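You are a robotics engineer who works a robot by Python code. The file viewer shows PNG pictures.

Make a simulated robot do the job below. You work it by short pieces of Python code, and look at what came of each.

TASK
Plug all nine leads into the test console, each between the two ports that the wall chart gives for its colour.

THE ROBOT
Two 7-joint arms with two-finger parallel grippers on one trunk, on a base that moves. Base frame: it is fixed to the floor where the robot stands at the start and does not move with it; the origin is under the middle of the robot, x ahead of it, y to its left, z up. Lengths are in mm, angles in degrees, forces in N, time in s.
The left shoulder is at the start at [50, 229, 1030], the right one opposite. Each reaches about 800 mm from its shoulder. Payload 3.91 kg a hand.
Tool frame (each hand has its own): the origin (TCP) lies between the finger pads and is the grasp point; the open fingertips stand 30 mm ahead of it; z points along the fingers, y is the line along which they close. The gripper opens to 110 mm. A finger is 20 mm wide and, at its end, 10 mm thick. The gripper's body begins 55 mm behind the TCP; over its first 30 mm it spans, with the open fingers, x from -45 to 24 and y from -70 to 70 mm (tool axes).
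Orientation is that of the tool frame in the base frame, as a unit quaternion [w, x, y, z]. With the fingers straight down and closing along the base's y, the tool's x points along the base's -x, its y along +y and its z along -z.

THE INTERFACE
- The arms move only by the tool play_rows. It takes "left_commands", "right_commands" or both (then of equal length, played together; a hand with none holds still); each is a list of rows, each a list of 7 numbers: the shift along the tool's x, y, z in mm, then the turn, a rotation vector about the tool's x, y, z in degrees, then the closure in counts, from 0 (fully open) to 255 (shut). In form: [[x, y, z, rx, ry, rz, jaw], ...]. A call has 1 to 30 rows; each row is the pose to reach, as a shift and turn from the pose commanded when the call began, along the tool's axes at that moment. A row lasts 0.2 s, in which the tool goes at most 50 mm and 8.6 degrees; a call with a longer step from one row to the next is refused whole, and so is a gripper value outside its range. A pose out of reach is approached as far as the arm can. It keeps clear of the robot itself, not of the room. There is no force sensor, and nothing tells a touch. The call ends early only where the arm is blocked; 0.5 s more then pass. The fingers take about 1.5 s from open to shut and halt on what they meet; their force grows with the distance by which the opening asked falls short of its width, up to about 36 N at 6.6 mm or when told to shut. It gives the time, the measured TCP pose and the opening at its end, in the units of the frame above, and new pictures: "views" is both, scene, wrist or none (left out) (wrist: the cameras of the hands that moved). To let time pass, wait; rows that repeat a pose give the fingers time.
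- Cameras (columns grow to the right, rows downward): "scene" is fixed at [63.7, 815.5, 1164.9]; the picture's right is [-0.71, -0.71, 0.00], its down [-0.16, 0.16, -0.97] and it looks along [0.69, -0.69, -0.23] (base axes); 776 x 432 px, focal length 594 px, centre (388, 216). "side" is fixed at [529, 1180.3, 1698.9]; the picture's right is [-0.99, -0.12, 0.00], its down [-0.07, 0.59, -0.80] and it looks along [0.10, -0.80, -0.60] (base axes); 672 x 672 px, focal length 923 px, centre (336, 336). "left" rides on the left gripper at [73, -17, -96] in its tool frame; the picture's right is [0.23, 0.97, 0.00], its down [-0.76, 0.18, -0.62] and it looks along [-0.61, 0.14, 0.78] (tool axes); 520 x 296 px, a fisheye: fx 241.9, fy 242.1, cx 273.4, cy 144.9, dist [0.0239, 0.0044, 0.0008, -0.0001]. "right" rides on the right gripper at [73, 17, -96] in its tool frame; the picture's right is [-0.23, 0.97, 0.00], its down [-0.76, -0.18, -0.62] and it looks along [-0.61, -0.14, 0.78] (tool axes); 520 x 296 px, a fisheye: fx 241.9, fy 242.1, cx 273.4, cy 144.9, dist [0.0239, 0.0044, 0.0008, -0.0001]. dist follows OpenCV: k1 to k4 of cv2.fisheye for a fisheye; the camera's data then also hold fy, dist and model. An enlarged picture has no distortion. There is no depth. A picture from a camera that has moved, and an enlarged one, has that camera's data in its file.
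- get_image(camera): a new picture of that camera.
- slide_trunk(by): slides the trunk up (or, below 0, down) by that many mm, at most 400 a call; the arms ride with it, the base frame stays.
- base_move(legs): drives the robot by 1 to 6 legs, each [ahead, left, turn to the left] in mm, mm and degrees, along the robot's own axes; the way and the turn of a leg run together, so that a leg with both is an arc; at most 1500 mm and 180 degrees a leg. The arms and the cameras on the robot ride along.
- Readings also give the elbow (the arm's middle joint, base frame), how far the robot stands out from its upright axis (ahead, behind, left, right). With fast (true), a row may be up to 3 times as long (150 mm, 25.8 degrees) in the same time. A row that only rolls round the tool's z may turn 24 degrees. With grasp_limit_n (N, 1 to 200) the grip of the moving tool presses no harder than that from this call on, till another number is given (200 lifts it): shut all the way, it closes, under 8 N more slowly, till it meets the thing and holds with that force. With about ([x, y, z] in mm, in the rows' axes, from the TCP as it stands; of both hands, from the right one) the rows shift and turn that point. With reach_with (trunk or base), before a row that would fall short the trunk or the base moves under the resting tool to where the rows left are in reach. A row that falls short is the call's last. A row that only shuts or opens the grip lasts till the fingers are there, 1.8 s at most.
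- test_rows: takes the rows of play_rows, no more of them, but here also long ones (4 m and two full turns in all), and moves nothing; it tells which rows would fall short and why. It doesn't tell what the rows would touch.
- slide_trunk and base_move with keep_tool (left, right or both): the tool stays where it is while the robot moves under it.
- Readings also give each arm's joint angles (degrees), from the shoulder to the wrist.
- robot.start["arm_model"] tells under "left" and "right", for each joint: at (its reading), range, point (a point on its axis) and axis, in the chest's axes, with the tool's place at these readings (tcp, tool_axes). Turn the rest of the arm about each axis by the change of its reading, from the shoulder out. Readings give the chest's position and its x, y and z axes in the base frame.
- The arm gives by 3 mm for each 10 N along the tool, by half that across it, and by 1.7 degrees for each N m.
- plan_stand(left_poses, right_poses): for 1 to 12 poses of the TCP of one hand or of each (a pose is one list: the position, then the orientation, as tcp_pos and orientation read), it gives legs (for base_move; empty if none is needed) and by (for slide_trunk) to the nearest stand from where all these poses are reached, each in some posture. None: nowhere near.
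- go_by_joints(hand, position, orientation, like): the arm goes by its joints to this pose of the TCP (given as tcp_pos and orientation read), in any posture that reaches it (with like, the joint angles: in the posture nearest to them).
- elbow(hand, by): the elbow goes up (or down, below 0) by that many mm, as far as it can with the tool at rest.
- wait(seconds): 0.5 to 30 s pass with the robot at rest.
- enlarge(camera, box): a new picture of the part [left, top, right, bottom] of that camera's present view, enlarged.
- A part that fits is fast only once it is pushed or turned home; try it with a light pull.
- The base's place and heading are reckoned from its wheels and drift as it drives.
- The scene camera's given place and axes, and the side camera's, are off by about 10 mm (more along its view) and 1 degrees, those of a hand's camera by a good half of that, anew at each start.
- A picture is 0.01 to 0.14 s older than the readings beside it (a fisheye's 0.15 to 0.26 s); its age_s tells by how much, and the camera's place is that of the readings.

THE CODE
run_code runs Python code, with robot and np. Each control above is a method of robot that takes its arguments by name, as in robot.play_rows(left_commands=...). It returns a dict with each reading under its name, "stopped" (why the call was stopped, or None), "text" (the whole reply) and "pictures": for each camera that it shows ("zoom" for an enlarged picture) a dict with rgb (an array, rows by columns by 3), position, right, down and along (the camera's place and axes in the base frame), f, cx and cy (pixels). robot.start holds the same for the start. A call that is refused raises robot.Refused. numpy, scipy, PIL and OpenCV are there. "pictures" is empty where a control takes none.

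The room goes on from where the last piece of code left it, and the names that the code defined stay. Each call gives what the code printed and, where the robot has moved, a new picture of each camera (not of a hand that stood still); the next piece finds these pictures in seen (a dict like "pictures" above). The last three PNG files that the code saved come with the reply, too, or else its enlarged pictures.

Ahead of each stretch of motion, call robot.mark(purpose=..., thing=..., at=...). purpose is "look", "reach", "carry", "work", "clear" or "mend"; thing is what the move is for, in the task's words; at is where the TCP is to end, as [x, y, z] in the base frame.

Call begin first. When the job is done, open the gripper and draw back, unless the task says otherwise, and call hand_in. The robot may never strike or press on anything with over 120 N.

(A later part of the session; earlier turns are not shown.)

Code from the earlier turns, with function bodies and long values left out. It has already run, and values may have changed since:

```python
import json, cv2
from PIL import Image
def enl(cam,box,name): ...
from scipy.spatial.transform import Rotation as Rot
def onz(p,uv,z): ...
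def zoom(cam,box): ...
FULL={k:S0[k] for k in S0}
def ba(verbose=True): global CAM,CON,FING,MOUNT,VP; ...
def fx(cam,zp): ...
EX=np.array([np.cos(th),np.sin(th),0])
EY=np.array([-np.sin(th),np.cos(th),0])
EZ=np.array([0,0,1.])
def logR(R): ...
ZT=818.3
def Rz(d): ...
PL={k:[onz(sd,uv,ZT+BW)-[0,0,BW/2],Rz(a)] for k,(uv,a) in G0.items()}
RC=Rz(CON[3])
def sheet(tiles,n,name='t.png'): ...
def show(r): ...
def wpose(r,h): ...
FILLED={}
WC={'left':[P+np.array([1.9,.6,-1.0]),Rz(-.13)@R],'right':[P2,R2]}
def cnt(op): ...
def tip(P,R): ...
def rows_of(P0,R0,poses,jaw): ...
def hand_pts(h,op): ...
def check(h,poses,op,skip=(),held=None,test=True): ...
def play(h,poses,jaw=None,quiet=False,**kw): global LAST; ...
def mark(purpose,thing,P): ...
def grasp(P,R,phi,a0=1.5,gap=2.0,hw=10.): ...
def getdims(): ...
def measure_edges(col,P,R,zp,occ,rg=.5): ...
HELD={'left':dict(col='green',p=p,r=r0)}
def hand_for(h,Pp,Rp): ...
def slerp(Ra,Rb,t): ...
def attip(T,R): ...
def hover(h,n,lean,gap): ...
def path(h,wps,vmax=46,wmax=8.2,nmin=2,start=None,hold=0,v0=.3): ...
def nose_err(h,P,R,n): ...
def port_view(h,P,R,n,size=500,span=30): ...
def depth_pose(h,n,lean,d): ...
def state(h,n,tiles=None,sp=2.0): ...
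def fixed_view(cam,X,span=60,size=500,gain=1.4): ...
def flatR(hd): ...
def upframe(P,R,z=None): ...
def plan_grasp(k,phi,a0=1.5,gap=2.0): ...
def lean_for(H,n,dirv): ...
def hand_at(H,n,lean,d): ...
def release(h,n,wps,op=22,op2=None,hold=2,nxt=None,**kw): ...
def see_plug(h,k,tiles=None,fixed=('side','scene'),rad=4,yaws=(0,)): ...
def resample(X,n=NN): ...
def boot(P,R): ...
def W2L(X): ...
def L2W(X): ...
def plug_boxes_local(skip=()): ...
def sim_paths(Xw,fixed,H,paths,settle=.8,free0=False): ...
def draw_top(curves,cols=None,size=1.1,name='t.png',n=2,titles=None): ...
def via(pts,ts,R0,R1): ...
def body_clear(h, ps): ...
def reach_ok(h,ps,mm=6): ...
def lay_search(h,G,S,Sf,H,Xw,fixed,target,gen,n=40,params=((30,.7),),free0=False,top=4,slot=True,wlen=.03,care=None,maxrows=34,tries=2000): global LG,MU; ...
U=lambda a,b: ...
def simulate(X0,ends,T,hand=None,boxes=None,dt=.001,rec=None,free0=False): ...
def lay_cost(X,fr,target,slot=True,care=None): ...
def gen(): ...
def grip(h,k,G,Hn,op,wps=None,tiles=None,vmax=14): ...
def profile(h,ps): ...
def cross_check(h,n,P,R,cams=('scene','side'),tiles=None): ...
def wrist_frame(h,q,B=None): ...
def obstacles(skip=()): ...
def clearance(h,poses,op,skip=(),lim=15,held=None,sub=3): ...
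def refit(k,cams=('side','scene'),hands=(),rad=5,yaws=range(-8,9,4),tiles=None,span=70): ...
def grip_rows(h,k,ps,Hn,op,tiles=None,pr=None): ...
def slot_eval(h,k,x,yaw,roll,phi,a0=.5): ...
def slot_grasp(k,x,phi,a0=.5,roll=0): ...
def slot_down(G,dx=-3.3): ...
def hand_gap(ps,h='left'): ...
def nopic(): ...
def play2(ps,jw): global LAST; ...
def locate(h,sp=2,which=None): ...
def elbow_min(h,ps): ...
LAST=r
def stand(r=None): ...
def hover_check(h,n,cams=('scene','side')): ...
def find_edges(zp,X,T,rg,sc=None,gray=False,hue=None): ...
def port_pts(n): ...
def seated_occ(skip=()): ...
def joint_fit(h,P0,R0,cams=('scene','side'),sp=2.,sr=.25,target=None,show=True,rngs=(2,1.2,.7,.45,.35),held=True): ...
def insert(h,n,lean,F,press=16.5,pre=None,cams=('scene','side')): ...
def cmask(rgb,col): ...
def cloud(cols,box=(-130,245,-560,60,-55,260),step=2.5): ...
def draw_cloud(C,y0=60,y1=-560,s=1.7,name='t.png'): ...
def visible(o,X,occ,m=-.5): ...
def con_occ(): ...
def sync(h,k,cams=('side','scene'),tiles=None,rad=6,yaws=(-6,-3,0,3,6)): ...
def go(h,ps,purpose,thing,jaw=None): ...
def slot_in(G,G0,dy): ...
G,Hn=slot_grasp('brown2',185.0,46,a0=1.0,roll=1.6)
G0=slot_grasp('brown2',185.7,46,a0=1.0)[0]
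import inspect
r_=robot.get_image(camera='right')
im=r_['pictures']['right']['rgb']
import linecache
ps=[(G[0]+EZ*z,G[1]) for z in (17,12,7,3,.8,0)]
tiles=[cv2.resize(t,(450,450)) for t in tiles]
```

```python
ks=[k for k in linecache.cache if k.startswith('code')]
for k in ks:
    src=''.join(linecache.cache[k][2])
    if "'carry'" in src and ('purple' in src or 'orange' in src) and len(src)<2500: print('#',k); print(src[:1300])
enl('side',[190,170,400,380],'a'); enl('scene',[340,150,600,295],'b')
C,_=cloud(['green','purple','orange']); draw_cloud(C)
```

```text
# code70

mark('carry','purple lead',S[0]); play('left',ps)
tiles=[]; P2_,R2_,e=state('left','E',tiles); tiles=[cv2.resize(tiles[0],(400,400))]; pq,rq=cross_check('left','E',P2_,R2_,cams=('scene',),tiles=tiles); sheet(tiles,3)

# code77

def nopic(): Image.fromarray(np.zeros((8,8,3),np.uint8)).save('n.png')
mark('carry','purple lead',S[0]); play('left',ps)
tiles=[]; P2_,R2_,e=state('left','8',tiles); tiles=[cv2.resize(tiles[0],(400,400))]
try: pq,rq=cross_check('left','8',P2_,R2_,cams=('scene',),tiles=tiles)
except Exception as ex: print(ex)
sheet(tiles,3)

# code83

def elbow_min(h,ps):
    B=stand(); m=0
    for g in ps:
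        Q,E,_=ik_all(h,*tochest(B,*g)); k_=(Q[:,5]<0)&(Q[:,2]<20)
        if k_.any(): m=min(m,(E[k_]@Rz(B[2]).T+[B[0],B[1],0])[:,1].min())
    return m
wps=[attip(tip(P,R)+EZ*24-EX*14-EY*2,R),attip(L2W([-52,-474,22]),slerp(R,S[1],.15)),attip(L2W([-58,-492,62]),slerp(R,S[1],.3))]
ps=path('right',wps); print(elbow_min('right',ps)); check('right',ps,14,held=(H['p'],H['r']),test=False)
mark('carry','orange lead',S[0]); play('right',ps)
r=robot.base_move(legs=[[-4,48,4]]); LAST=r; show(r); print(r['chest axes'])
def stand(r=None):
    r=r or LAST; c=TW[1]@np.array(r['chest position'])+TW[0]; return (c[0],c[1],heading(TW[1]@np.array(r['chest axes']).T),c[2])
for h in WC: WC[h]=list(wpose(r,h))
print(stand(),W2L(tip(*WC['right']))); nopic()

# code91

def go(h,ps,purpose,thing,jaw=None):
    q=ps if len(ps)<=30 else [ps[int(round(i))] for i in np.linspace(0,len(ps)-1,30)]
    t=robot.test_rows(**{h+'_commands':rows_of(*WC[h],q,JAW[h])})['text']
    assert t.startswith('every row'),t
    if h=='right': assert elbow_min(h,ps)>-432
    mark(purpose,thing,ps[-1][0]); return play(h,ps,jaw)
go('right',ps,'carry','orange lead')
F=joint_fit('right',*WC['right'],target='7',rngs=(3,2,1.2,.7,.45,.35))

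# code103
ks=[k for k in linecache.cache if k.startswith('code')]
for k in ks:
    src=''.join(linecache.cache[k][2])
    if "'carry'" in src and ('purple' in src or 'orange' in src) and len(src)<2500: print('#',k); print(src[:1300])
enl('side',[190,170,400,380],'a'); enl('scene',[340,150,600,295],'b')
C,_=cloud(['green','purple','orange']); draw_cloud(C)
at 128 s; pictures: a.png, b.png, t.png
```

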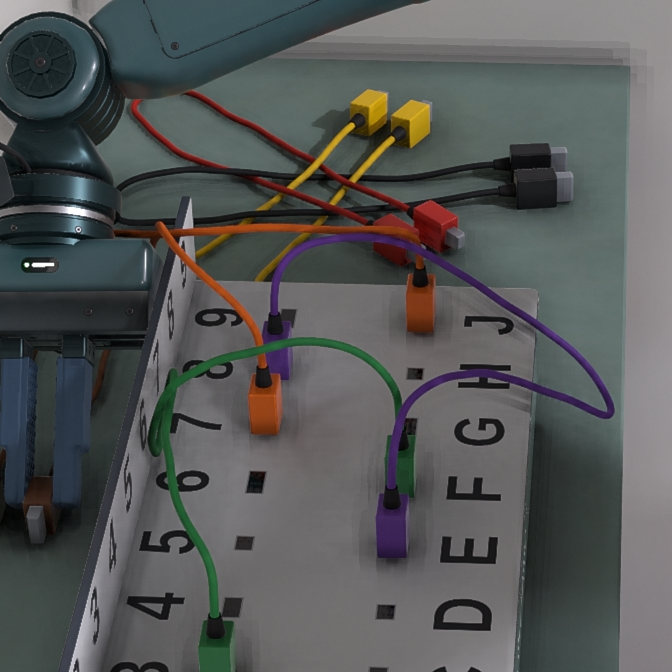

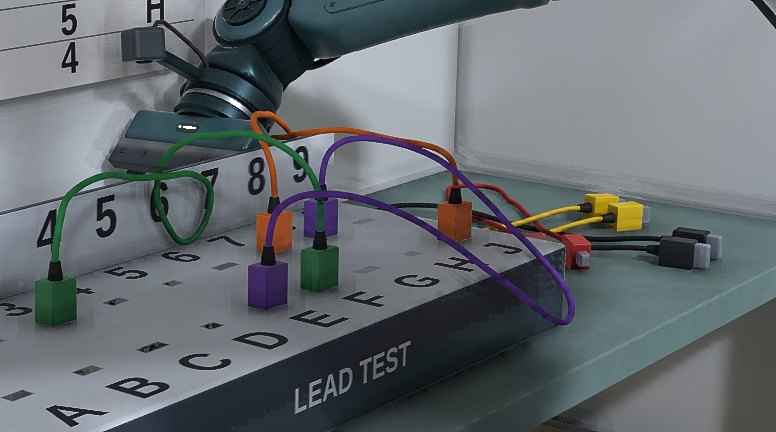

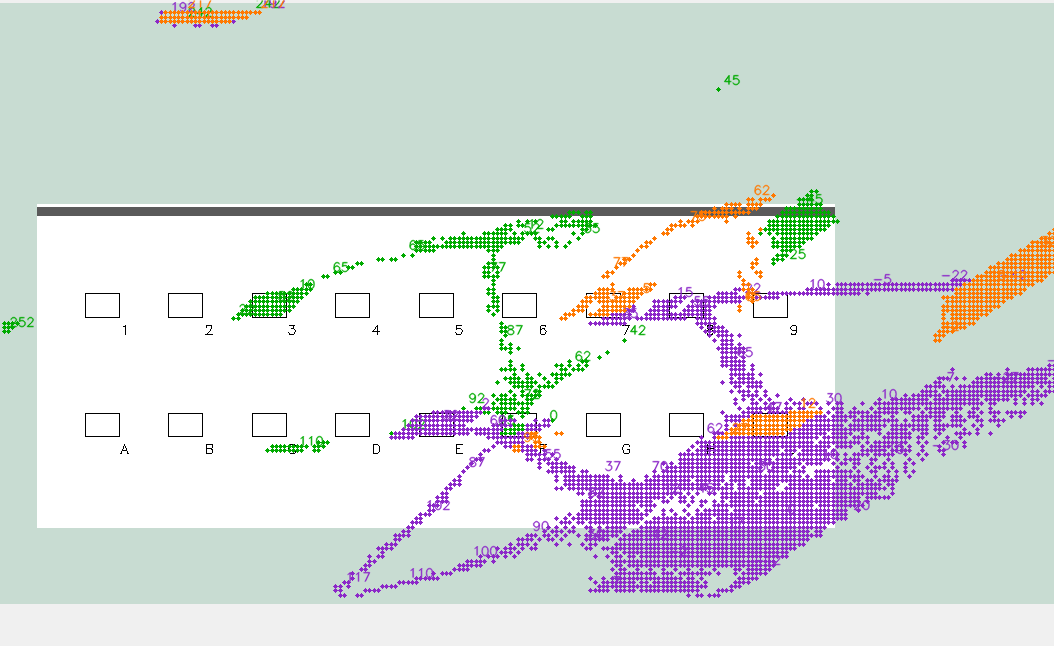

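```python
h='right'; H=HELD[h]; l=lean_for(H,'9',-EY); S=hand_at(H,'9',l,-7)
print(l,W2L(tip(*S)),W2L(S[0]),np.degrees(logR(G0[1].T@S[1])))
def turn(Ra,Rb,t,sgn):
    """slerp with a chosen sense of the big roll"""
    v=logR(Ra.T@Rb)
    if np.sign(v[2])!=sgn and np.linalg.norm(v)>2: v=v*(1-2*np.pi/np.linalg.norm(v))
    return Ra@Rot.from_rotvec(v*t).as_matrix()
T0=W2L(tip(*G0)); print(T0)
for sg in (1,-1):
    Rt=lambda t:turn(G0[1],S[1],t,sg)
    wps=[attip(L2W(T0+[-.4,1,8]),slerp(G[1],G0[1],.4)),attip(L2W(T0+[0,4,19]),G0[1]),attip(L2W(T0+[0,11,38]),G0[1]),attip(L2W(T0+[0,18,57]),G0[1]),attip(L2W([178,-260,42]),G0[1]),attip(L2W([158,-260,82]),G0[1]),
         attip(L2W([118,-275,122]),Rt(.08)),attip(L2W([80,-315,145]),Rt(.28)),attip(L2W([62,-370,148]),Rt(.55)),attip(L2W([62,-420,130]),Rt(.8)),attip(L2W([66,-446,96]),Rt(1))]
    ps=path(h,wps,hold=2); print(sg); check(h,ps,13,held=(H['p'],H['r']),test=False); profile(h,ps[::3]); print(elbow_min(h,ps))
```

```text
-1 [  70.34 -392.71   27.8 ] [  70.33 -413.45   49.47] [ -3.54   0.   179.93]
[ 185.7  -283.39  -46.4 ]
1
31 rows; ik: min margin 0, max step 193, end [ 112   64 -133   85  -30   64   85], none at []
  clear: {('finger', 'table'): (15.0, 0), ('finger', 'brown1'): (4.7, 0), ('finger', 'brown1n'): (12.2, 0), ('rail', 'console'): (9.6, 0), ('rail', 'sign'): (1.4, 2), ('rail', 'wall'): (7.0, 0), ('rail', 'chart'): (2.9, 1), ('plug', 'table'): (12.6, 0), ('plug', 'brown1'): (14.0, 0), ('wrist', 'chart'): (12.0, 1)}
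26/392 46/366 35/313 19/290 8/280 27/278 40/285 38/295 38/305 38/312 38/313
-396.13186646990914
-1
31 rows; ik: min margin 26, max step 10, end [ 81  69 -90  85 132 -73 -84], none at []
  clear: {('finger', 'table'): (15.0, 0), ('finger', 'brown1'): (4.7, 0), ('finger', 'brown1n'): (12.2, 0), ('rail', 'console'): (9.6, 0), ('rail', 'sign'): (1.4, 2), ('rail', 'wall'): (7.0, 0), ('rail', 'chart'): (2.9, 1), ('plug', 'table'): (12.6, 0), ('plug', 'brown1'): (14.0, 0), ('wrist', 'chart'): (12.0, 1)}
26/392 46/366 45/314 43/269 41/244 39/247 37/277 37/298 37/307 38/312 38/313
-394.78904197586917
at 128 s; pictures: none, as the robot has not moved
```

```python
Rt=lambda t:turn(G0[1],S[1],t,-1)
first=[attip(L2W(T0+[-.5,.5,4]),slerp(G[1],G0[1],.2)),attip(L2W(T0+[-.2,2,13]),slerp(G[1],G0[1],.75)),attip(L2W(T0+[0,6,27]),G0[1]),attip(L2W(T0+[0,11,44]),G0[1]),attip(L2W(T0+[0,17,63]),G0[1])]
wps=[attip(L2W([176,-260,46]),G0[1]),attip(L2W([156,-260,84]),G0[1]),
     attip(L2W([118,-275,122]),Rt(.08)),attip(L2W([80,-315,145]),Rt(.28)),attip(L2W([62,-370,148]),Rt(.55)),attip(L2W([62,-420,130]),Rt(.8)),attip(L2W([66,-446,96]),Rt(1))]
ps=first+path(h,wps,hold=0,start=first[-1],v0=.55,wmax=8.3)
check(h,ps,13,held=(H['p'],H['r']),test=False)
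go(h,ps,'carry','brown lead')
enl('side',[170,170,400,400],'a'); enl('scene',[340,130,620,290],'b')
```

```text
31 rows; ik: min margin 23, max step 10, end [ 81  69 -90  85 132 -73 -84], none at []
  clear: {('finger', 'table'): (5.6, 0), ('finger', 'brown1'): (4.7, 2), ('finger', 'brown1n'): (9.3, 0), ('rail', 'console'): (1.8, 0), ('rail', 'sign'): (3.2, 4), ('rail', 'wall'): (5.6, 0), ('cam', 'chart'): (13.9, 0), ('plug', 'table'): (3.4, 0), ('plug', 'brown1'): (14.0, 2), ('wrist', 'wall'): (13.7, 0), ('wrist', 'chart'): (10.3, 0), ('rail', 'chart'): (3.1, 2)}
Traceback (most recent call last):
  File "code105", line 7, in <module>
    go(h,ps,'carry','brown lead')
    ~~^^^^^^^^^^^^^^^^^^^^^^^^^^^
  File "code91", line 5, in go
    assert t.startswith('every row'),t
           ~~~~~~~~~~~~^^^^^^^^^^^^^
AssertionError: right hand would fall short: row 29, 30 (row 29: joint 3, 5, 7 at its end (1 is at the shoulder); short by 1.0 mm and 86.0 degrees; another posture of the arm reaches the last pose; with reach_with the robot looks for a place from which the rows are in reach)
at 128 s; pictures: scene, side
```

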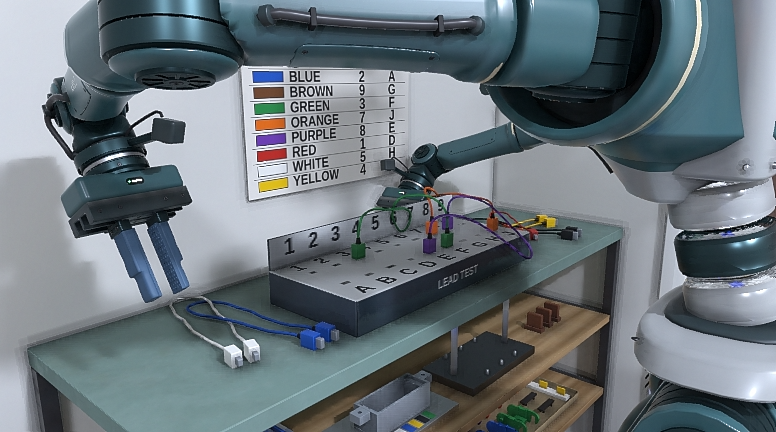

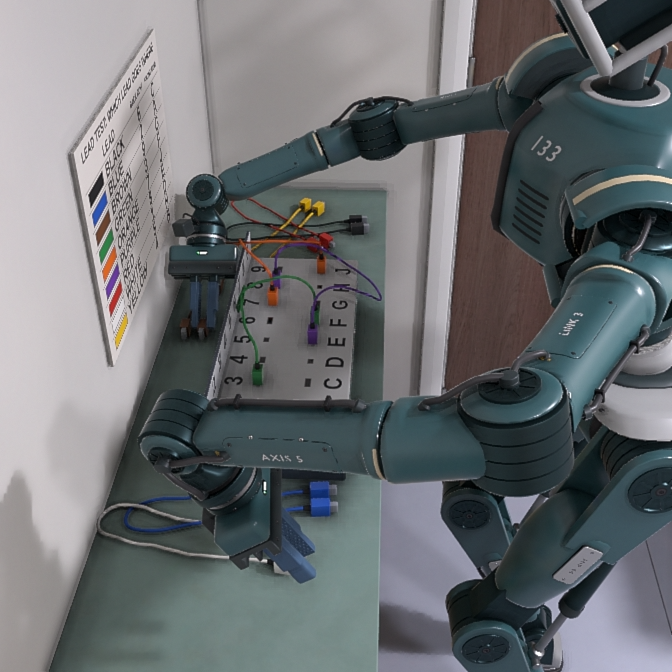

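```python
_rows_of=rows_of
def rows_of(P,R,poses,jaw):
    rows=_rows_of(P,R,poses,jaw); prev=np.zeros(3); out=[]
    for r_ in rows:
        v=np.array(r_[3:6]); n_=np.linalg.norm(v)
        if n_>90:
            w=v*(1-360/n_)
            if np.linalg.norm(w-prev)<np.linalg.norm(v-prev): v=w
        prev=v; out.append(list(r_[:3])+[float(a) for a in v]+[r_[6]])
    return out
ps=ps[:-2]+[ps[-1]] if len(ps)==31 else ps
print(np.array(rows_of(*WC[h],ps,255))[-4:])
print(robot.test_rows(right_commands=rows_of(*WC[h],ps,255))['text'])
```

```text
[[   8.94 -126.29 -218.82    2.96   -1.63 -163.9   255.  ]
 [  -1.04 -125.07 -216.87    3.25   -1.71 -172.17  255.  ]
 [  -7.4  -124.19 -215.04    3.43   -1.76 -177.45  255.  ]
 [ -11.79 -123.54 -213.52    3.56   -1.8  -181.12  255.  ]]
every row is in reach
at 128 s; pictures: scene, side
```

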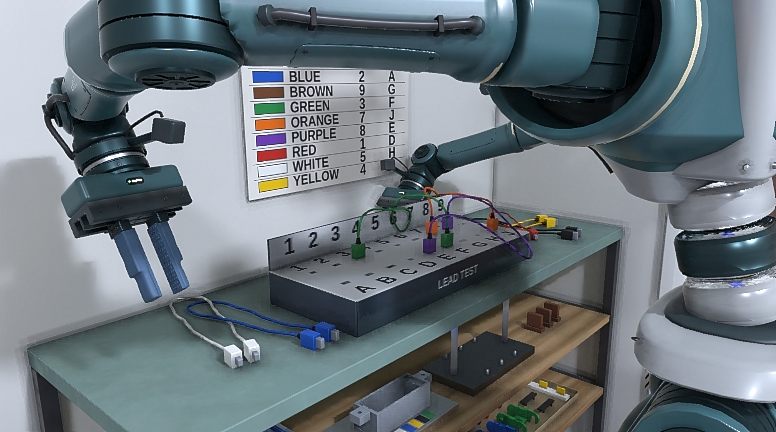

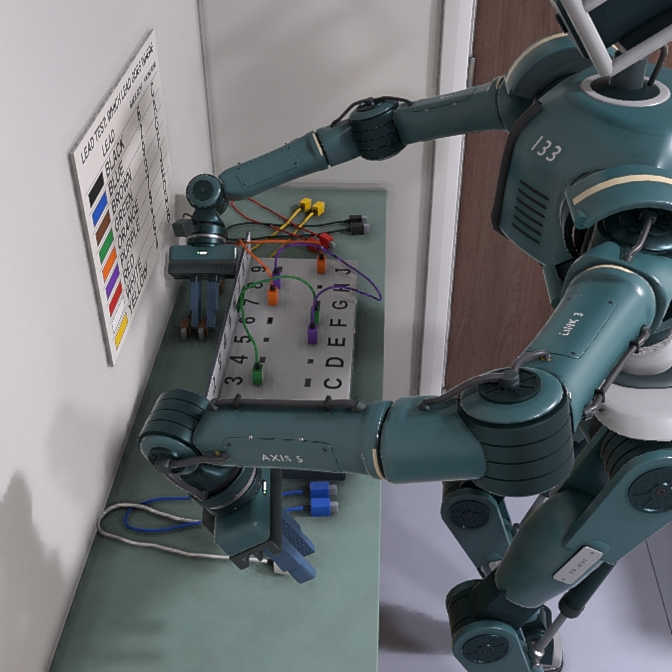

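```python
wps[-1]=attip(L2W([66,-446,96]),Rt(.97))
ps=first+path(h,wps,hold=0,start=first[-1],v0=.55,wmax=8.3)
print(len(ps))
go(h,ps,'carry','brown lead')
enl('side',[170,170,400,400],'a'); enl('scene',[340,130,620,290],'b')
```

```text
31
t 131.4 read-cmd [-1.71 -0.95 -1.24] [ 0.56  0.16 -0.16] open 12.8 q [ 77  61 -76  95 124 -70  48] elb [ 541 -372 1156] chest z 1192.1
t 134.9 read-cmd [-0.4  -1.45 -1.99] [0.39 0.36 0.13] open 12.8 q [ 62  67 -64  84 123 -79 -74] elb [ 508 -389 1138] chest z 1195.4
at 135 s; pictures: scene, right, side, a.png, b.png
```

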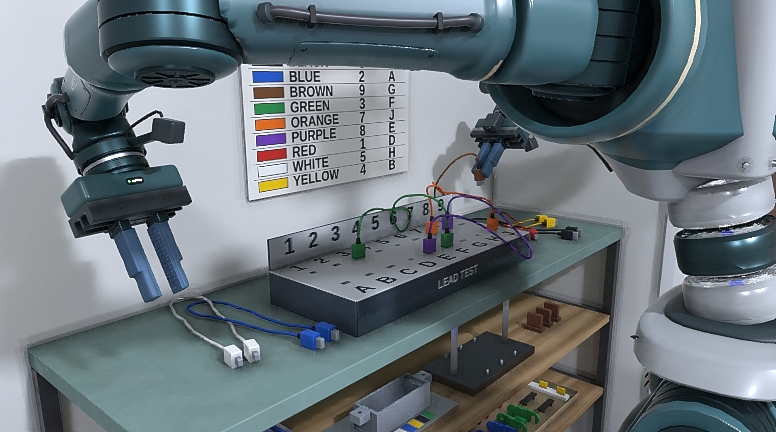

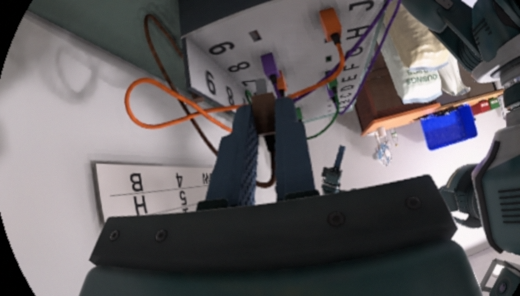

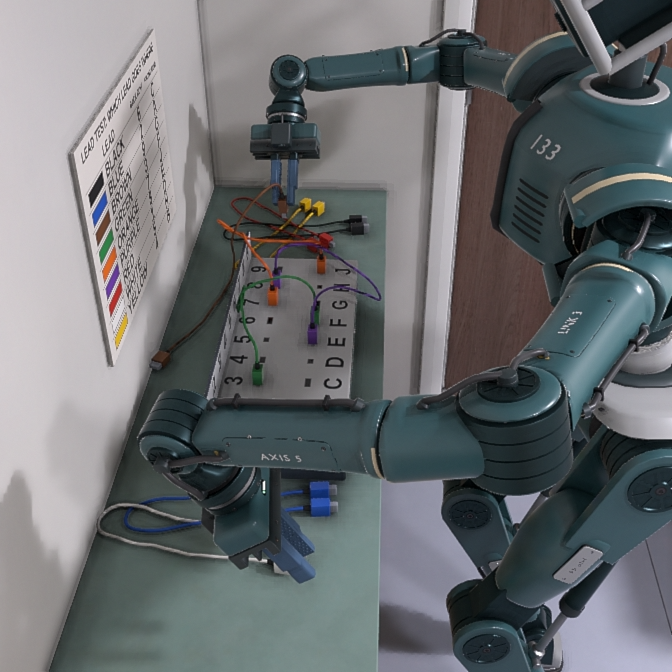

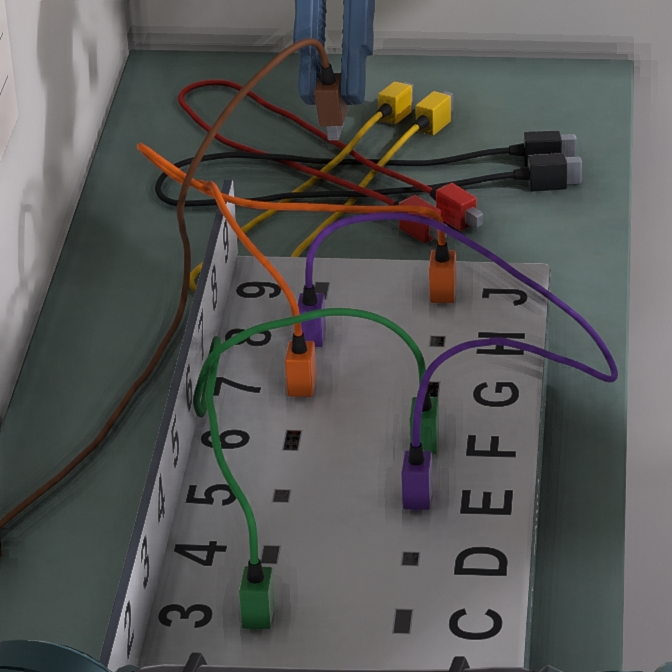

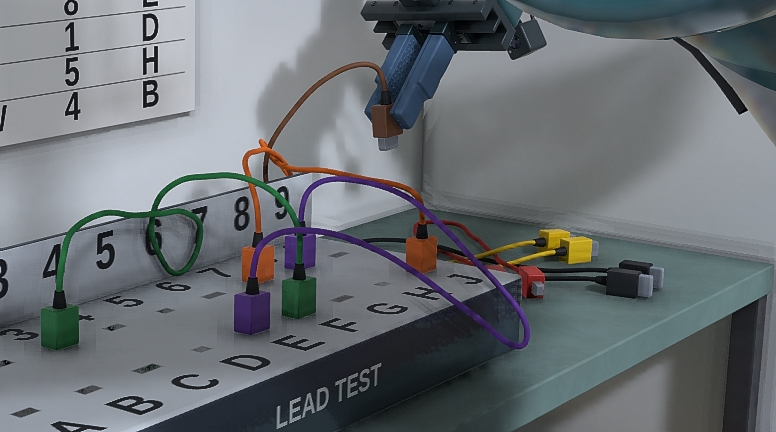

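```python
enl('side',[130,300,230,400],'a')
cs=fx('side',FULL['side'])
X=onz(cs,(160.5,359),ZT+8); print(X,W2L(X))
im=robot.get_image(camera='right')['pictures']['right']['rgb']; Image.fromarray(cv2.resize(im,None,fx=2,fy=2,interpolation=cv2.INTER_CUBIC)).save('b.png')
```

```text
[938.2   95.53 826.3 ] [ 237.83 -202.52  -47.59]
at 135 s; pictures: a.png, b.png
```

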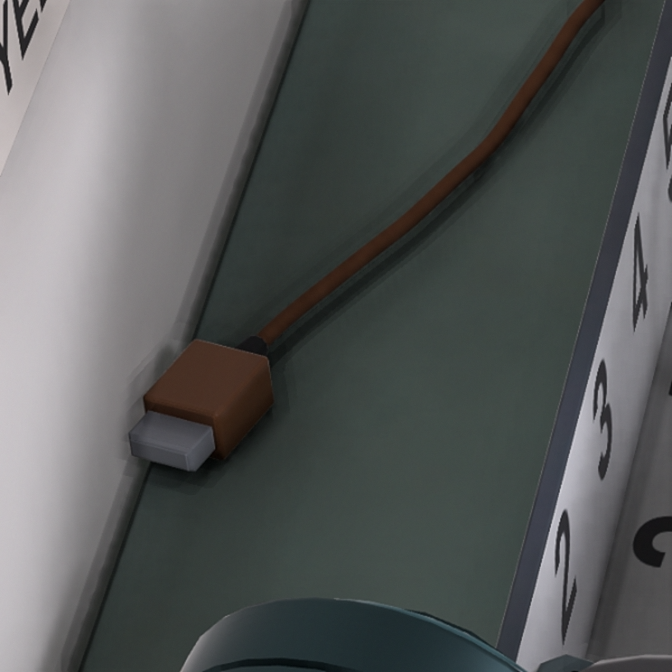

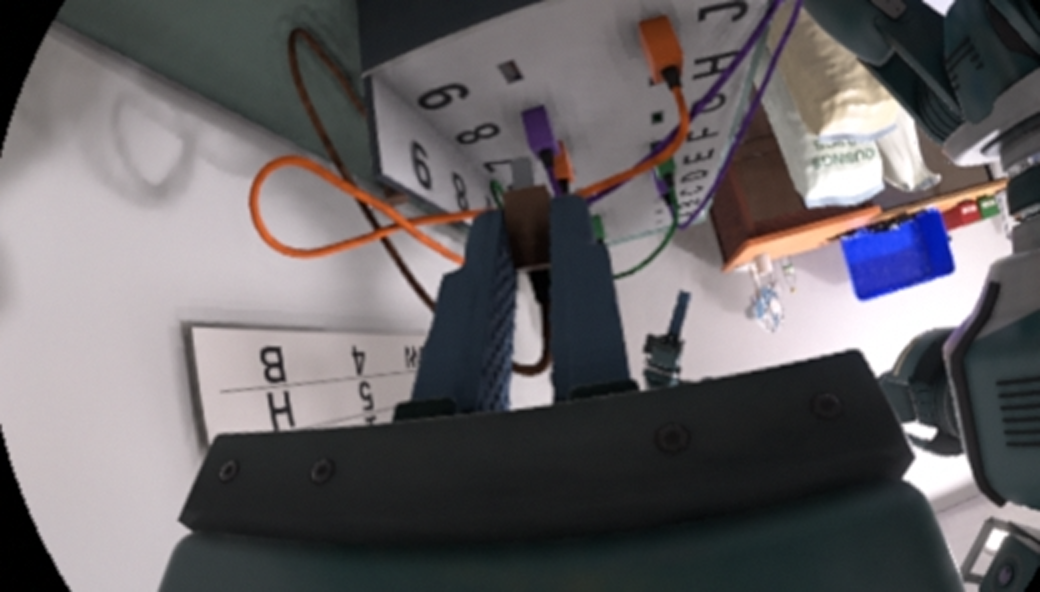

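```python
PL['brown1']=[np.r_[X[:2],ZT+7],flatR(72)]
tiles=[]; refit('brown1',cams=('side',),rad=6,yaws=range(-15,16,5),tiles=tiles)
wps=[attip(L2W([69,-436,58]),S[1]),attip(L2W([70.3,-417,36]),S[1]),S]
ps=path(h,wps,hold=3,vmax=30)
check(h,ps,13,held=(H['p'],H['r']),test=False)
go(h,ps,'carry','brown lead')
F=joint_fit(h,*WC[h],target='9',rngs=(3,2,1.2,.7,.45,.35))
enl('side',[130,190,350,410],'a')
```

```text
brown1 [937.47  95.01 825.19] [ 237.06 -203.    -48.7 ] moved [-0.73 -0.53 -0.11] hd 76.0 zrow [0.01 1.   0.02] score 0.65 rms 0.14 n 122
10 rows; ik: min margin 36, max step 4, end [ 51  59 -59  86 114 -71 -77], none at []
  clear: {('plug', 'console'): (7.0, 6)}
t 137.0 read-cmd [-0.18 -1.06 -3.04] [ 0.44  0.06 -0.12] open 12.8 q [ 57  61 -68  86 119 -68 -79] elb [ 520 -371 1105] chest z 1193.6
blobs  0.00 edges 9:9/0.14 F:2/0.12 G:12/0.14 H:9/0.14 J:4/0.18 hand:35/0.08 scene:59/0.12 side:46/0.12
hand-cmd [-0.19  0.1  -3.51] [0.29 0.45 0.05] slip [ 0.28  0.05 -0.98  0.11 -1.84  0.09]
NOSE [-0.45  0.63  3.34] sd [0.06 0.14 0.06]
at 137 s; pictures: scene, right, side, t.png, a.png
```

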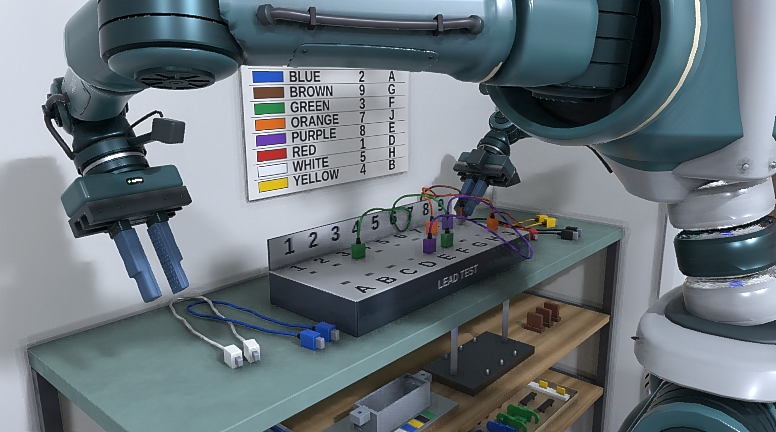

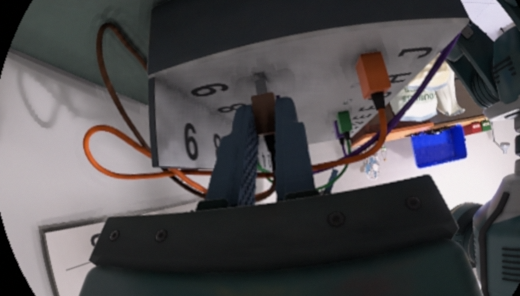

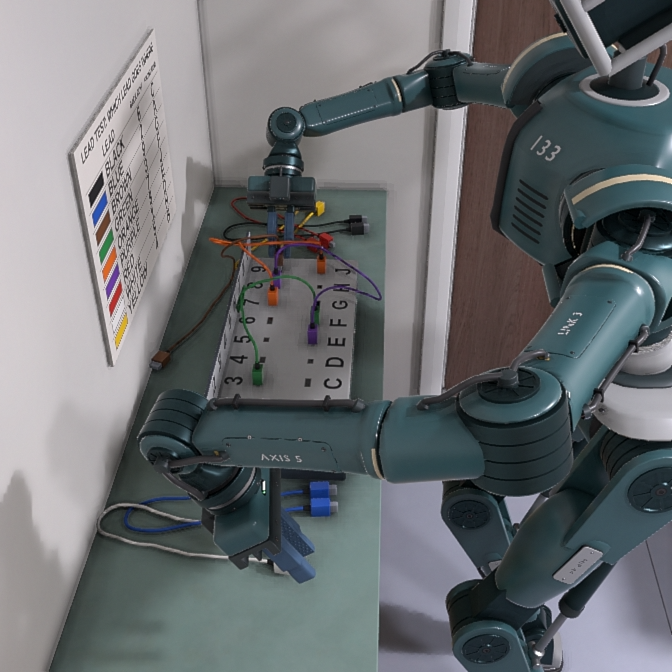

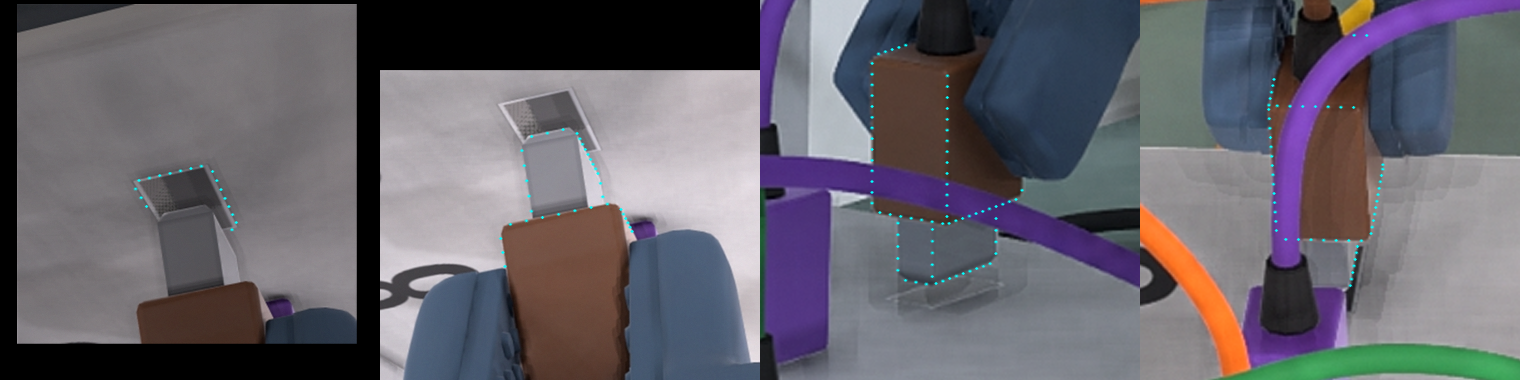

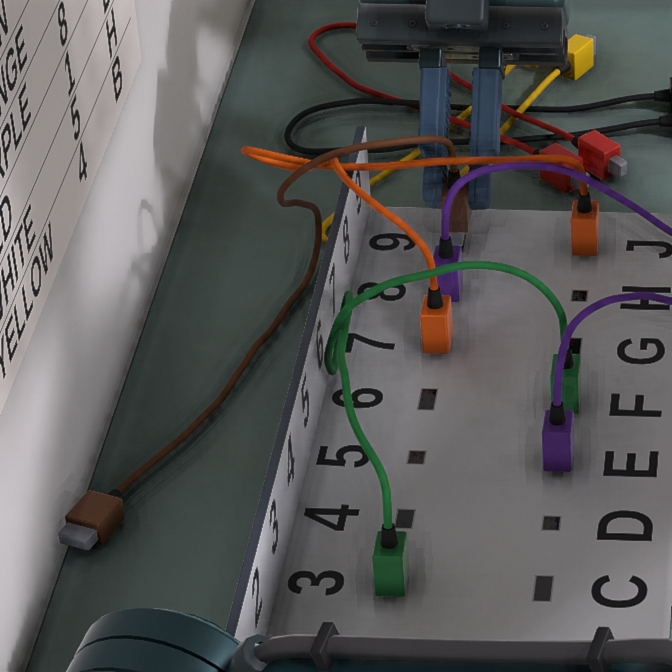

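```python
F=insert(h,'9',l,F)
enl('side',[130,190,350,410],'a')
```

```text
t 140.1 read-cmd [-0.89 -0.39 -0.96] [-0.04 -0.5  -0.38] open 12.8 q [ 54  61 -68  84 120 -66 -82] elb [ 519 -368 1101] chest z 1193.3
blobs  0.00 edges F:2/0.10 G:9/0.09 H:9/0.02 J:3/0.18 hand:9/0.11 scene:21/0.10 side:26/0.12
hand-cmd [ 0.03 -0.29 -2.19] [-0.05  0.02 -0.19] slip [ 0.07  0.02 -0.37  0.03 -0.12  0.03]
NOSE [  0.1    0.   -10.27] sd [0.11 0.23 0.12]
SEATED, HOLDS
at 140 s; pictures: scene, right, side, t.png, a.png
```

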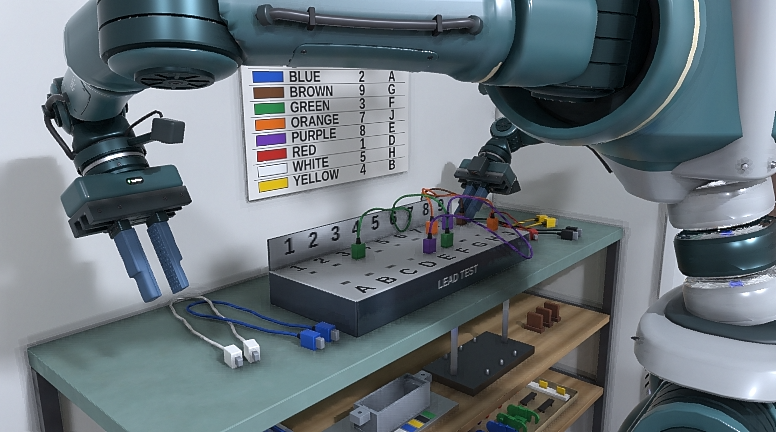

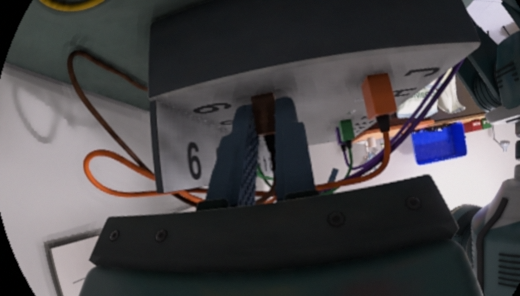

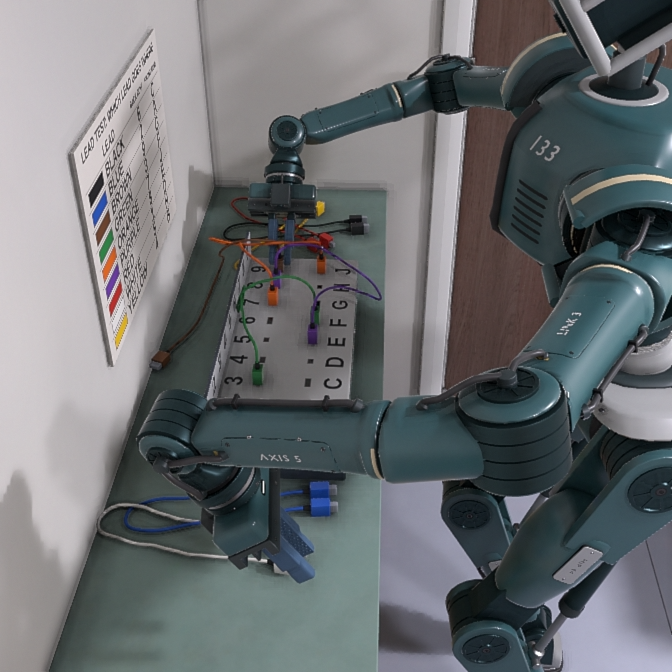

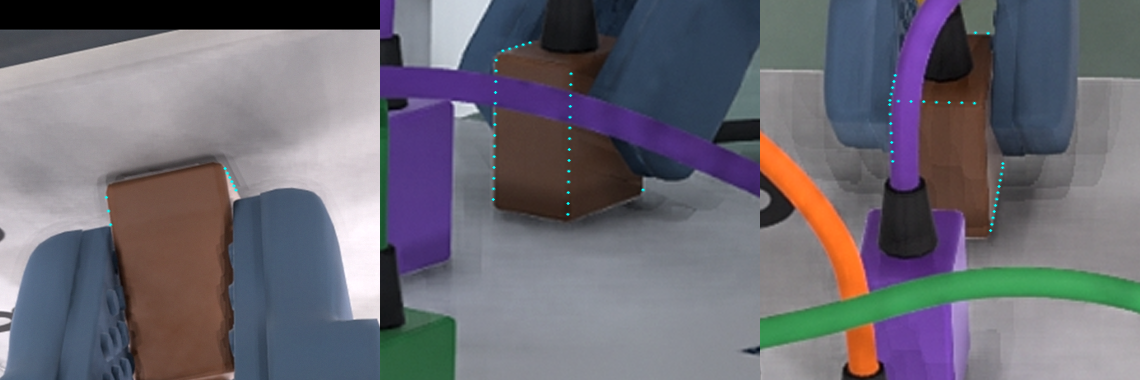

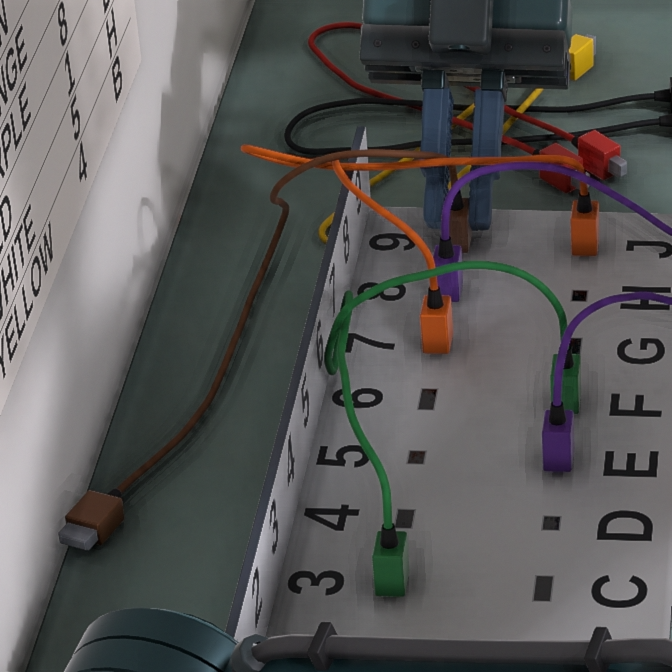

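```python
zp=fx('side',zoom('side',[140,270,250,380]))
im=zp['rgb'].astype(float); Image.fromarray(np.clip(im*1.7,0,255).astype(np.uint8)).save('a.png')
m=(im[...,0]>im[...,1]*1.35)&(im[...,0]>im[...,2]*1.5)&(im[...,0]>25)
for v in range(10,560,30):
    u=np.where(m[v])[0]; u=u[u<560]
    if len(u): print(v,u.min(),u.max(),W2L(onz(zp,(u.mean(),v),ZT+3)),W2L(onz(zp,(u.mean(),v),ZT+7))[:2])
tiles=[]; refit('brown1',cams=('side',),rad=3,yaws=range(-4,5,4),tiles=tiles); sheet(tiles,1)
```

```text
10 475 487 [ 188.62 -463.74  -52.59] [ 187.32 -457.51]
40 463 475 [ 189.57 -447.63  -52.59] [ 188.27 -441.48]
70 450 463 [ 190.65 -431.76  -52.59] [ 189.34 -425.69]
100 437 449 [ 191.99 -416.13  -52.59] [ 190.68 -410.13]
130 425 438 [ 192.75 -400.77  -52.59] [ 191.43 -394.83]
160 415 427 [ 193.22 -385.65  -52.59] [ 191.9  -379.78]
190 402 415 [ 194.24 -370.74  -52.59] [ 192.91 -364.94]
220 390 403 [ 195.11 -356.05  -52.59] [ 193.77 -350.32]
250 377 391 [ 196.09 -341.58  -52.59] [ 194.76 -335.91]
280 365 378 [ 197.07 -327.32  -52.59] [ 195.73 -321.72]
310 349 364 [ 198.7  -313.25  -52.59] [ 197.35 -307.71]
340 327 343 [ 202.04 -299.29  -52.59] [ 200.68 -293.81]
370 303 319 [ 206.   -285.5   -52.59] [ 204.62 -280.09]
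400 272 291 [ 211.35 -271.84  -52.59] [ 209.95 -266.49]
430 238 257 [ 217.8  -258.32  -52.59] [ 216.37 -253.03]
460 202 223 [ 224.42 -244.98  -52.59] [ 222.96 -239.75]
490 176 189 [ 229.66 -231.88  -52.59] [ 228.17 -226.71]
520 92 182 [ 238.8  -218.78  -52.59] [ 237.27 -213.67]
550 70 185 [ 238.65 -206.3   -52.59] [ 237.12 -201.24]
brown1 [937.54  94.88 825.07] [ 237.12 -203.13  -48.82] moved [ 0.07 -0.13 -0.12] hd 75.9 zrow [0.01 1.   0.03] score 0.70 rms 0.14 n 122
at 140 s; pictures: a.png, t.png
```

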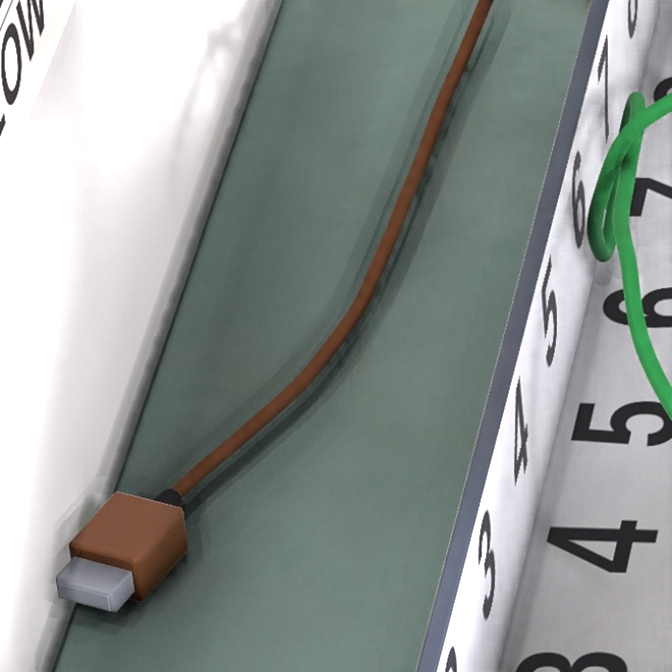

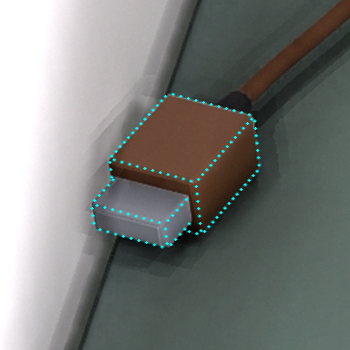

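```python
def slot_pose(x,ytip,phi=46,gap=2.):
    g=grasp(L2W([x,0,ZT+10-CON[2]]),RC@Rz(90),phi,0,gap); t=W2L(tip(*g)); return attip(L2W([x,ytip,t[2]]),g[1])
G=slot_pose(189,-239,46,1.8); T0=W2L(tip(*G)); print(T0)
P,R=WC[h]; Ts=W2L(tip(P,R)); Rt=lambda t:turn(R,G[1],t,1)
pre=(G[0]+EZ*62-EX*4.3+EY*14,G[1])
wps=[attip(L2W(Ts+[0,-24,20]),R),attip(L2W([68,-440,75]),Rt(.06)),attip(L2W([62,-420,130]),Rt(.25)),attip(L2W([62,-365,150]),Rt(.5)),attip(L2W([80,-305,148]),Rt(.76)),attip(L2W([118,-255,128]),Rt(.94)),attip(L2W([156,-232,96]),G[1]),attip(L2W([178,-225,62]),G[1]),pre]
ps=path(h,wps,hold=3); print(W2L(tip(*pre)))
check(h,ps,22,skip=('9',),test=True); profile(h,ps[::3]); print(elbow_min(h,ps))
print('wide:',clearance(h,ps[-9:],80)); print(clearance(h,slot_down(G),80))
```

```text
[ 189.  -239.   -46.6]
[ 184.7 -225.    15.4]
31 rows; ik: min margin 37, max step 11, end [ 65  26 -70  55 111 -67 105], none at []
  clear: {('finger', 'console'): (13.8, 0), ('rail', 'chart'): (4.3, 30), ('rail', 'wall'): (8.6, 30), ('wrist', 'chart'): (13.3, 30), ('rail', 'sign'): (8.2, 27)}
  test: every row is in reach
43/300 37/310 37/299 38/276 40/243 42/240 44/268 47/312 45/378 37/385 37/385
-395.5324605744772
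wide: {('finger', 'sign'): (1.3, 3), ('finger', 'chart'): (4.9, 5), ('rail', 'chart'): (4.3, 8), ('finger', 'wall'): (9.1, 8), ('rail', 'wall'): (8.6, 8), ('wrist', 'chart'): (13.3, 8), ('finger', 'console'): (9.5, 8), ('rail', 'sign'): (8.2, 5)}
{('finger', 'console'): (1.2, 5), ('finger', 'sign'): (2.7, 0), ('finger', 'wall'): (4.8, 8), ('finger', 'chart'): (5.3, 0), ('rail', 'sign'): (3.2, 5), ('rail', 'wall'): (4.3, 8), ('rail', 'chart'): (2.8, 6), ('wrist', 'chart'): (9.0, 8), ('rail', 'console'): (4.0, 10), ('wrist', 'wall'): (13.3, 8), ('cam', 'chart'): (13.9, 8), ('finger', 'table'): (1.8, 10)}
at 140 s; pictures: scene, side
```

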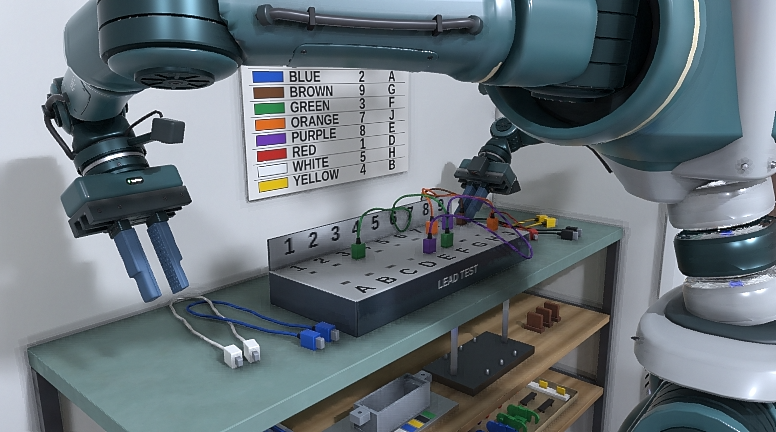

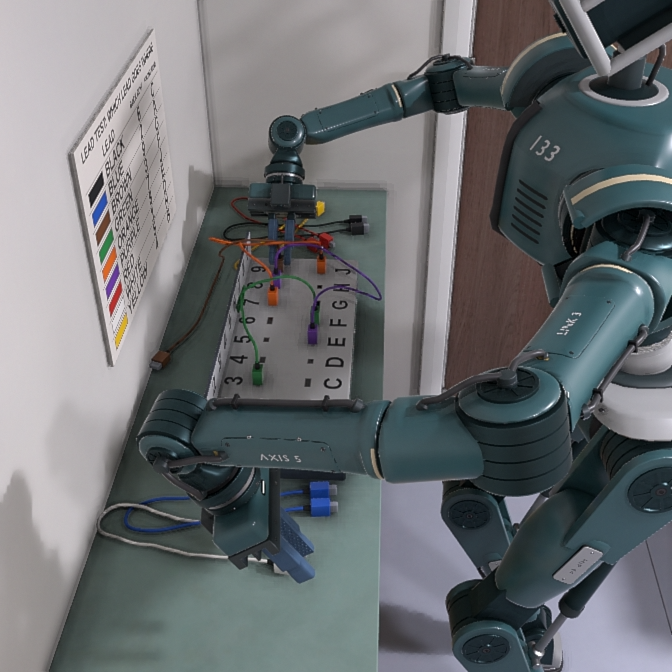

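```python
G=slot_pose(189,-242,46,1.8); pre=(G[0]+EZ*62-EX*4.3+EY*14,G[1])
wps=[attip(L2W(Ts+[0,-24,20]),R),attip(L2W([68,-440,75]),Rt(.06)),attip(L2W([62,-420,130]),Rt(.25)),attip(L2W([62,-365,150]),Rt(.5)),attip(L2W([80,-305,148]),Rt(.76)),attip(L2W([120,-256,130]),Rt(.94)),attip(L2W([160,-234,100]),G[1]),attip(L2W([181,-228,64]),G[1]),pre]
ps=path(h,wps,hold=3); print(len(ps),'wide:',clearance(h,ps[-12:],76))
FILLED['9']='brown'; mark('clear','brown lead',wps[1][0]); play(h,[(P,R)],cnt(22),quiet=True); del HELD[h]
mark('mend','brown lead',G[0])
play(h,ps,[cnt(22)]*(len(ps)-14)+[cnt(76)]*14)
tiles=[]; refit('brown1',cams=('side',),rad=3,yaws=range(-4,5,4),tiles=None); p,r=see_plug(h,'brown1',tiles,rad=5)
tiles.append(fixed_view('side',L2W([190,-260,0]),220,450)); sheet(tiles,2)
```

```text
31 wide: {('finger', 'sign'): (4.0, 6), ('finger', 'wall'): (11.1, 11), ('finger', 'chart'): (6.8, 7), ('rail', 'wall'): (8.6, 11), ('rail', 'chart'): (4.3, 11), ('wrist', 'chart'): (13.3, 11), ('finger', 'console'): (10.6, 11), ('rail', 'sign'): (8.2, 8)}
t 144.3 read-cmd [-1.41  0.25  1.38] [ 0.17 -0.23 -0.31] open 21.8 q [ 77  61 -75  97 124 -68  53] elb [ 541 -373 1162] chest z 1194.7
t 147.3 read-cmd [ 0.13 -0.97  1.61] [-0.14 -0.5  -0.05] open 76.3 q [ 73  28 -86  56 126 -61 101] elb [ 641 -227 1112] chest z 1194.8
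brown1 [937.61  94.74 824.95] [ 237.19 -203.27  -48.93] moved [ 0.07 -0.13 -0.12] hd 75.9 zrow [0.01 1.   0.03] score 0.70 rms 0.14 n 122
brown1 seen-known [-1.67 -1.75 -0.29] yaw -0.6 score 0.84 rms 0.10 n 51
at 147 s; pictures: scene, right, side, t.png
```

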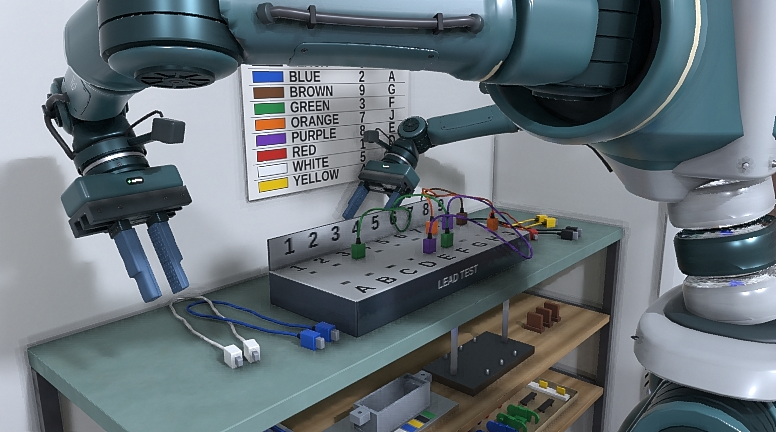

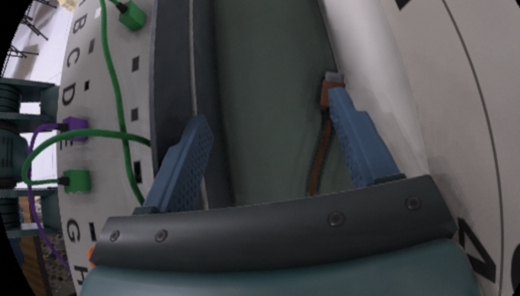

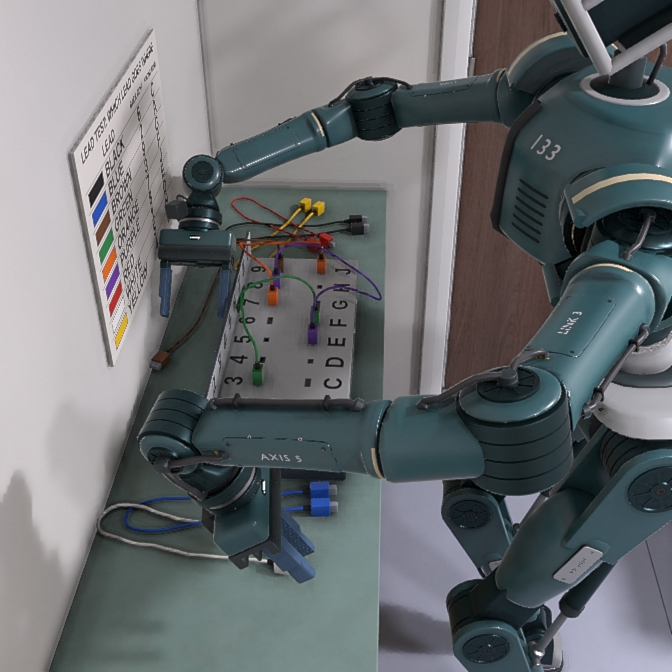

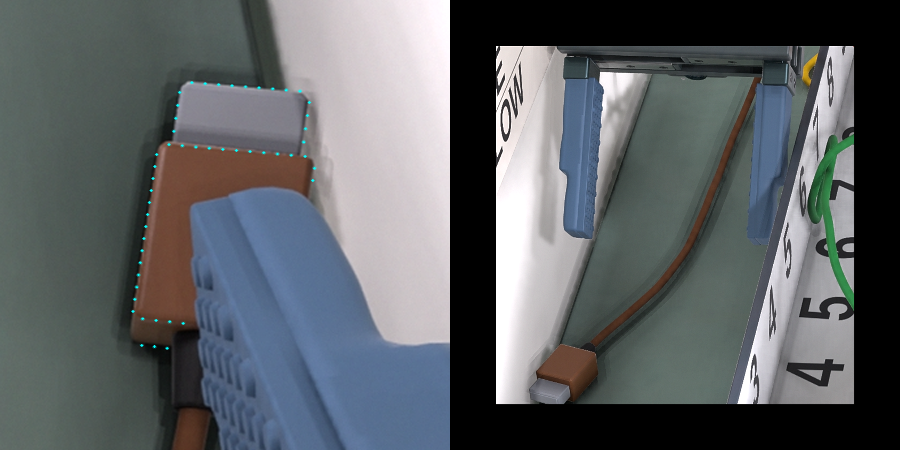

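```python
PL['brown1'][0]=L2W([237.0,-202.9,-48.6])
p,r=see_plug(h,'brown1',None,rad=5)
F=joint_fit(h,*WC[h],held=False,show=False,rngs=(3,2,1.2,.7,.45,.35)); print(W2L(tip(F['P'],F['R'])), W2L(tip(*wpose(LAST,h))),W2L(tip(*WC[h]))); nopic()
```

```text
brown1 seen-known [-1.52 -2.19 -0.3 ] yaw -0.6 score 0.84 rms 0.11 n 51
blobs 45CD 0.04 edges 3:4/0.16 6:7/0.07 E:3/0.16 F:4/0.15 G:7/0.21
hand-cmd [0.39 1.85 1.21] [-0.09 -0.4  -0.14] slip 
[ 185.4  -226.22   16.57] [ 184.96 -229.04   16.95] [ 184.7 -228.    15.4]
at 147 s; pictures: n.png
```

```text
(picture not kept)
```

```python
WC[h]=[F['P']+EX*.3,F['R']]
ps=[(p_+EY*dy,r_) for (p_,r_),dy in zip(slot_down(G)[1:],(15,13,10,7,4,2,1,0,0,0))]
print(clearance(h,ps,76))
mark('mend','brown lead',G[0])
play(h,ps+[ps[-1]]*6,[cnt(76)]*len(ps)+[cnt(m) for m in (62,48,34,20,8,5)])
sheet([fixed_view('side',L2W([195,-235,-40]),130,600,1.6)],1)
```

```text
{('finger', 'console'): (3.2, 4), ('finger', 'sign'): (5.7, 4), ('finger', 'wall'): (6.8, 7), ('finger', 'chart'): (8.5, 0), ('rail', 'sign'): (3.2, 4), ('rail', 'wall'): (4.3, 7), ('rail', 'chart'): (2.8, 5), ('wrist', 'chart'): (9.0, 7), ('rail', 'console'): (4.0, 9), ('wrist', 'wall'): (13.3, 7), ('cam', 'chart'): (13.9, 7), ('finger', 'table'): (1.8, 9)}
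t 152.4 read-cmd [-0.35 -3.12  1.04] [ 0.28 -0.06 -0.07] open 4.8 q [ 66  23 -83  43 126 -63  91] elb [ 635 -208 1078] chest z 1194.8
at 152 s; pictures: scene, right, side, t.png
```

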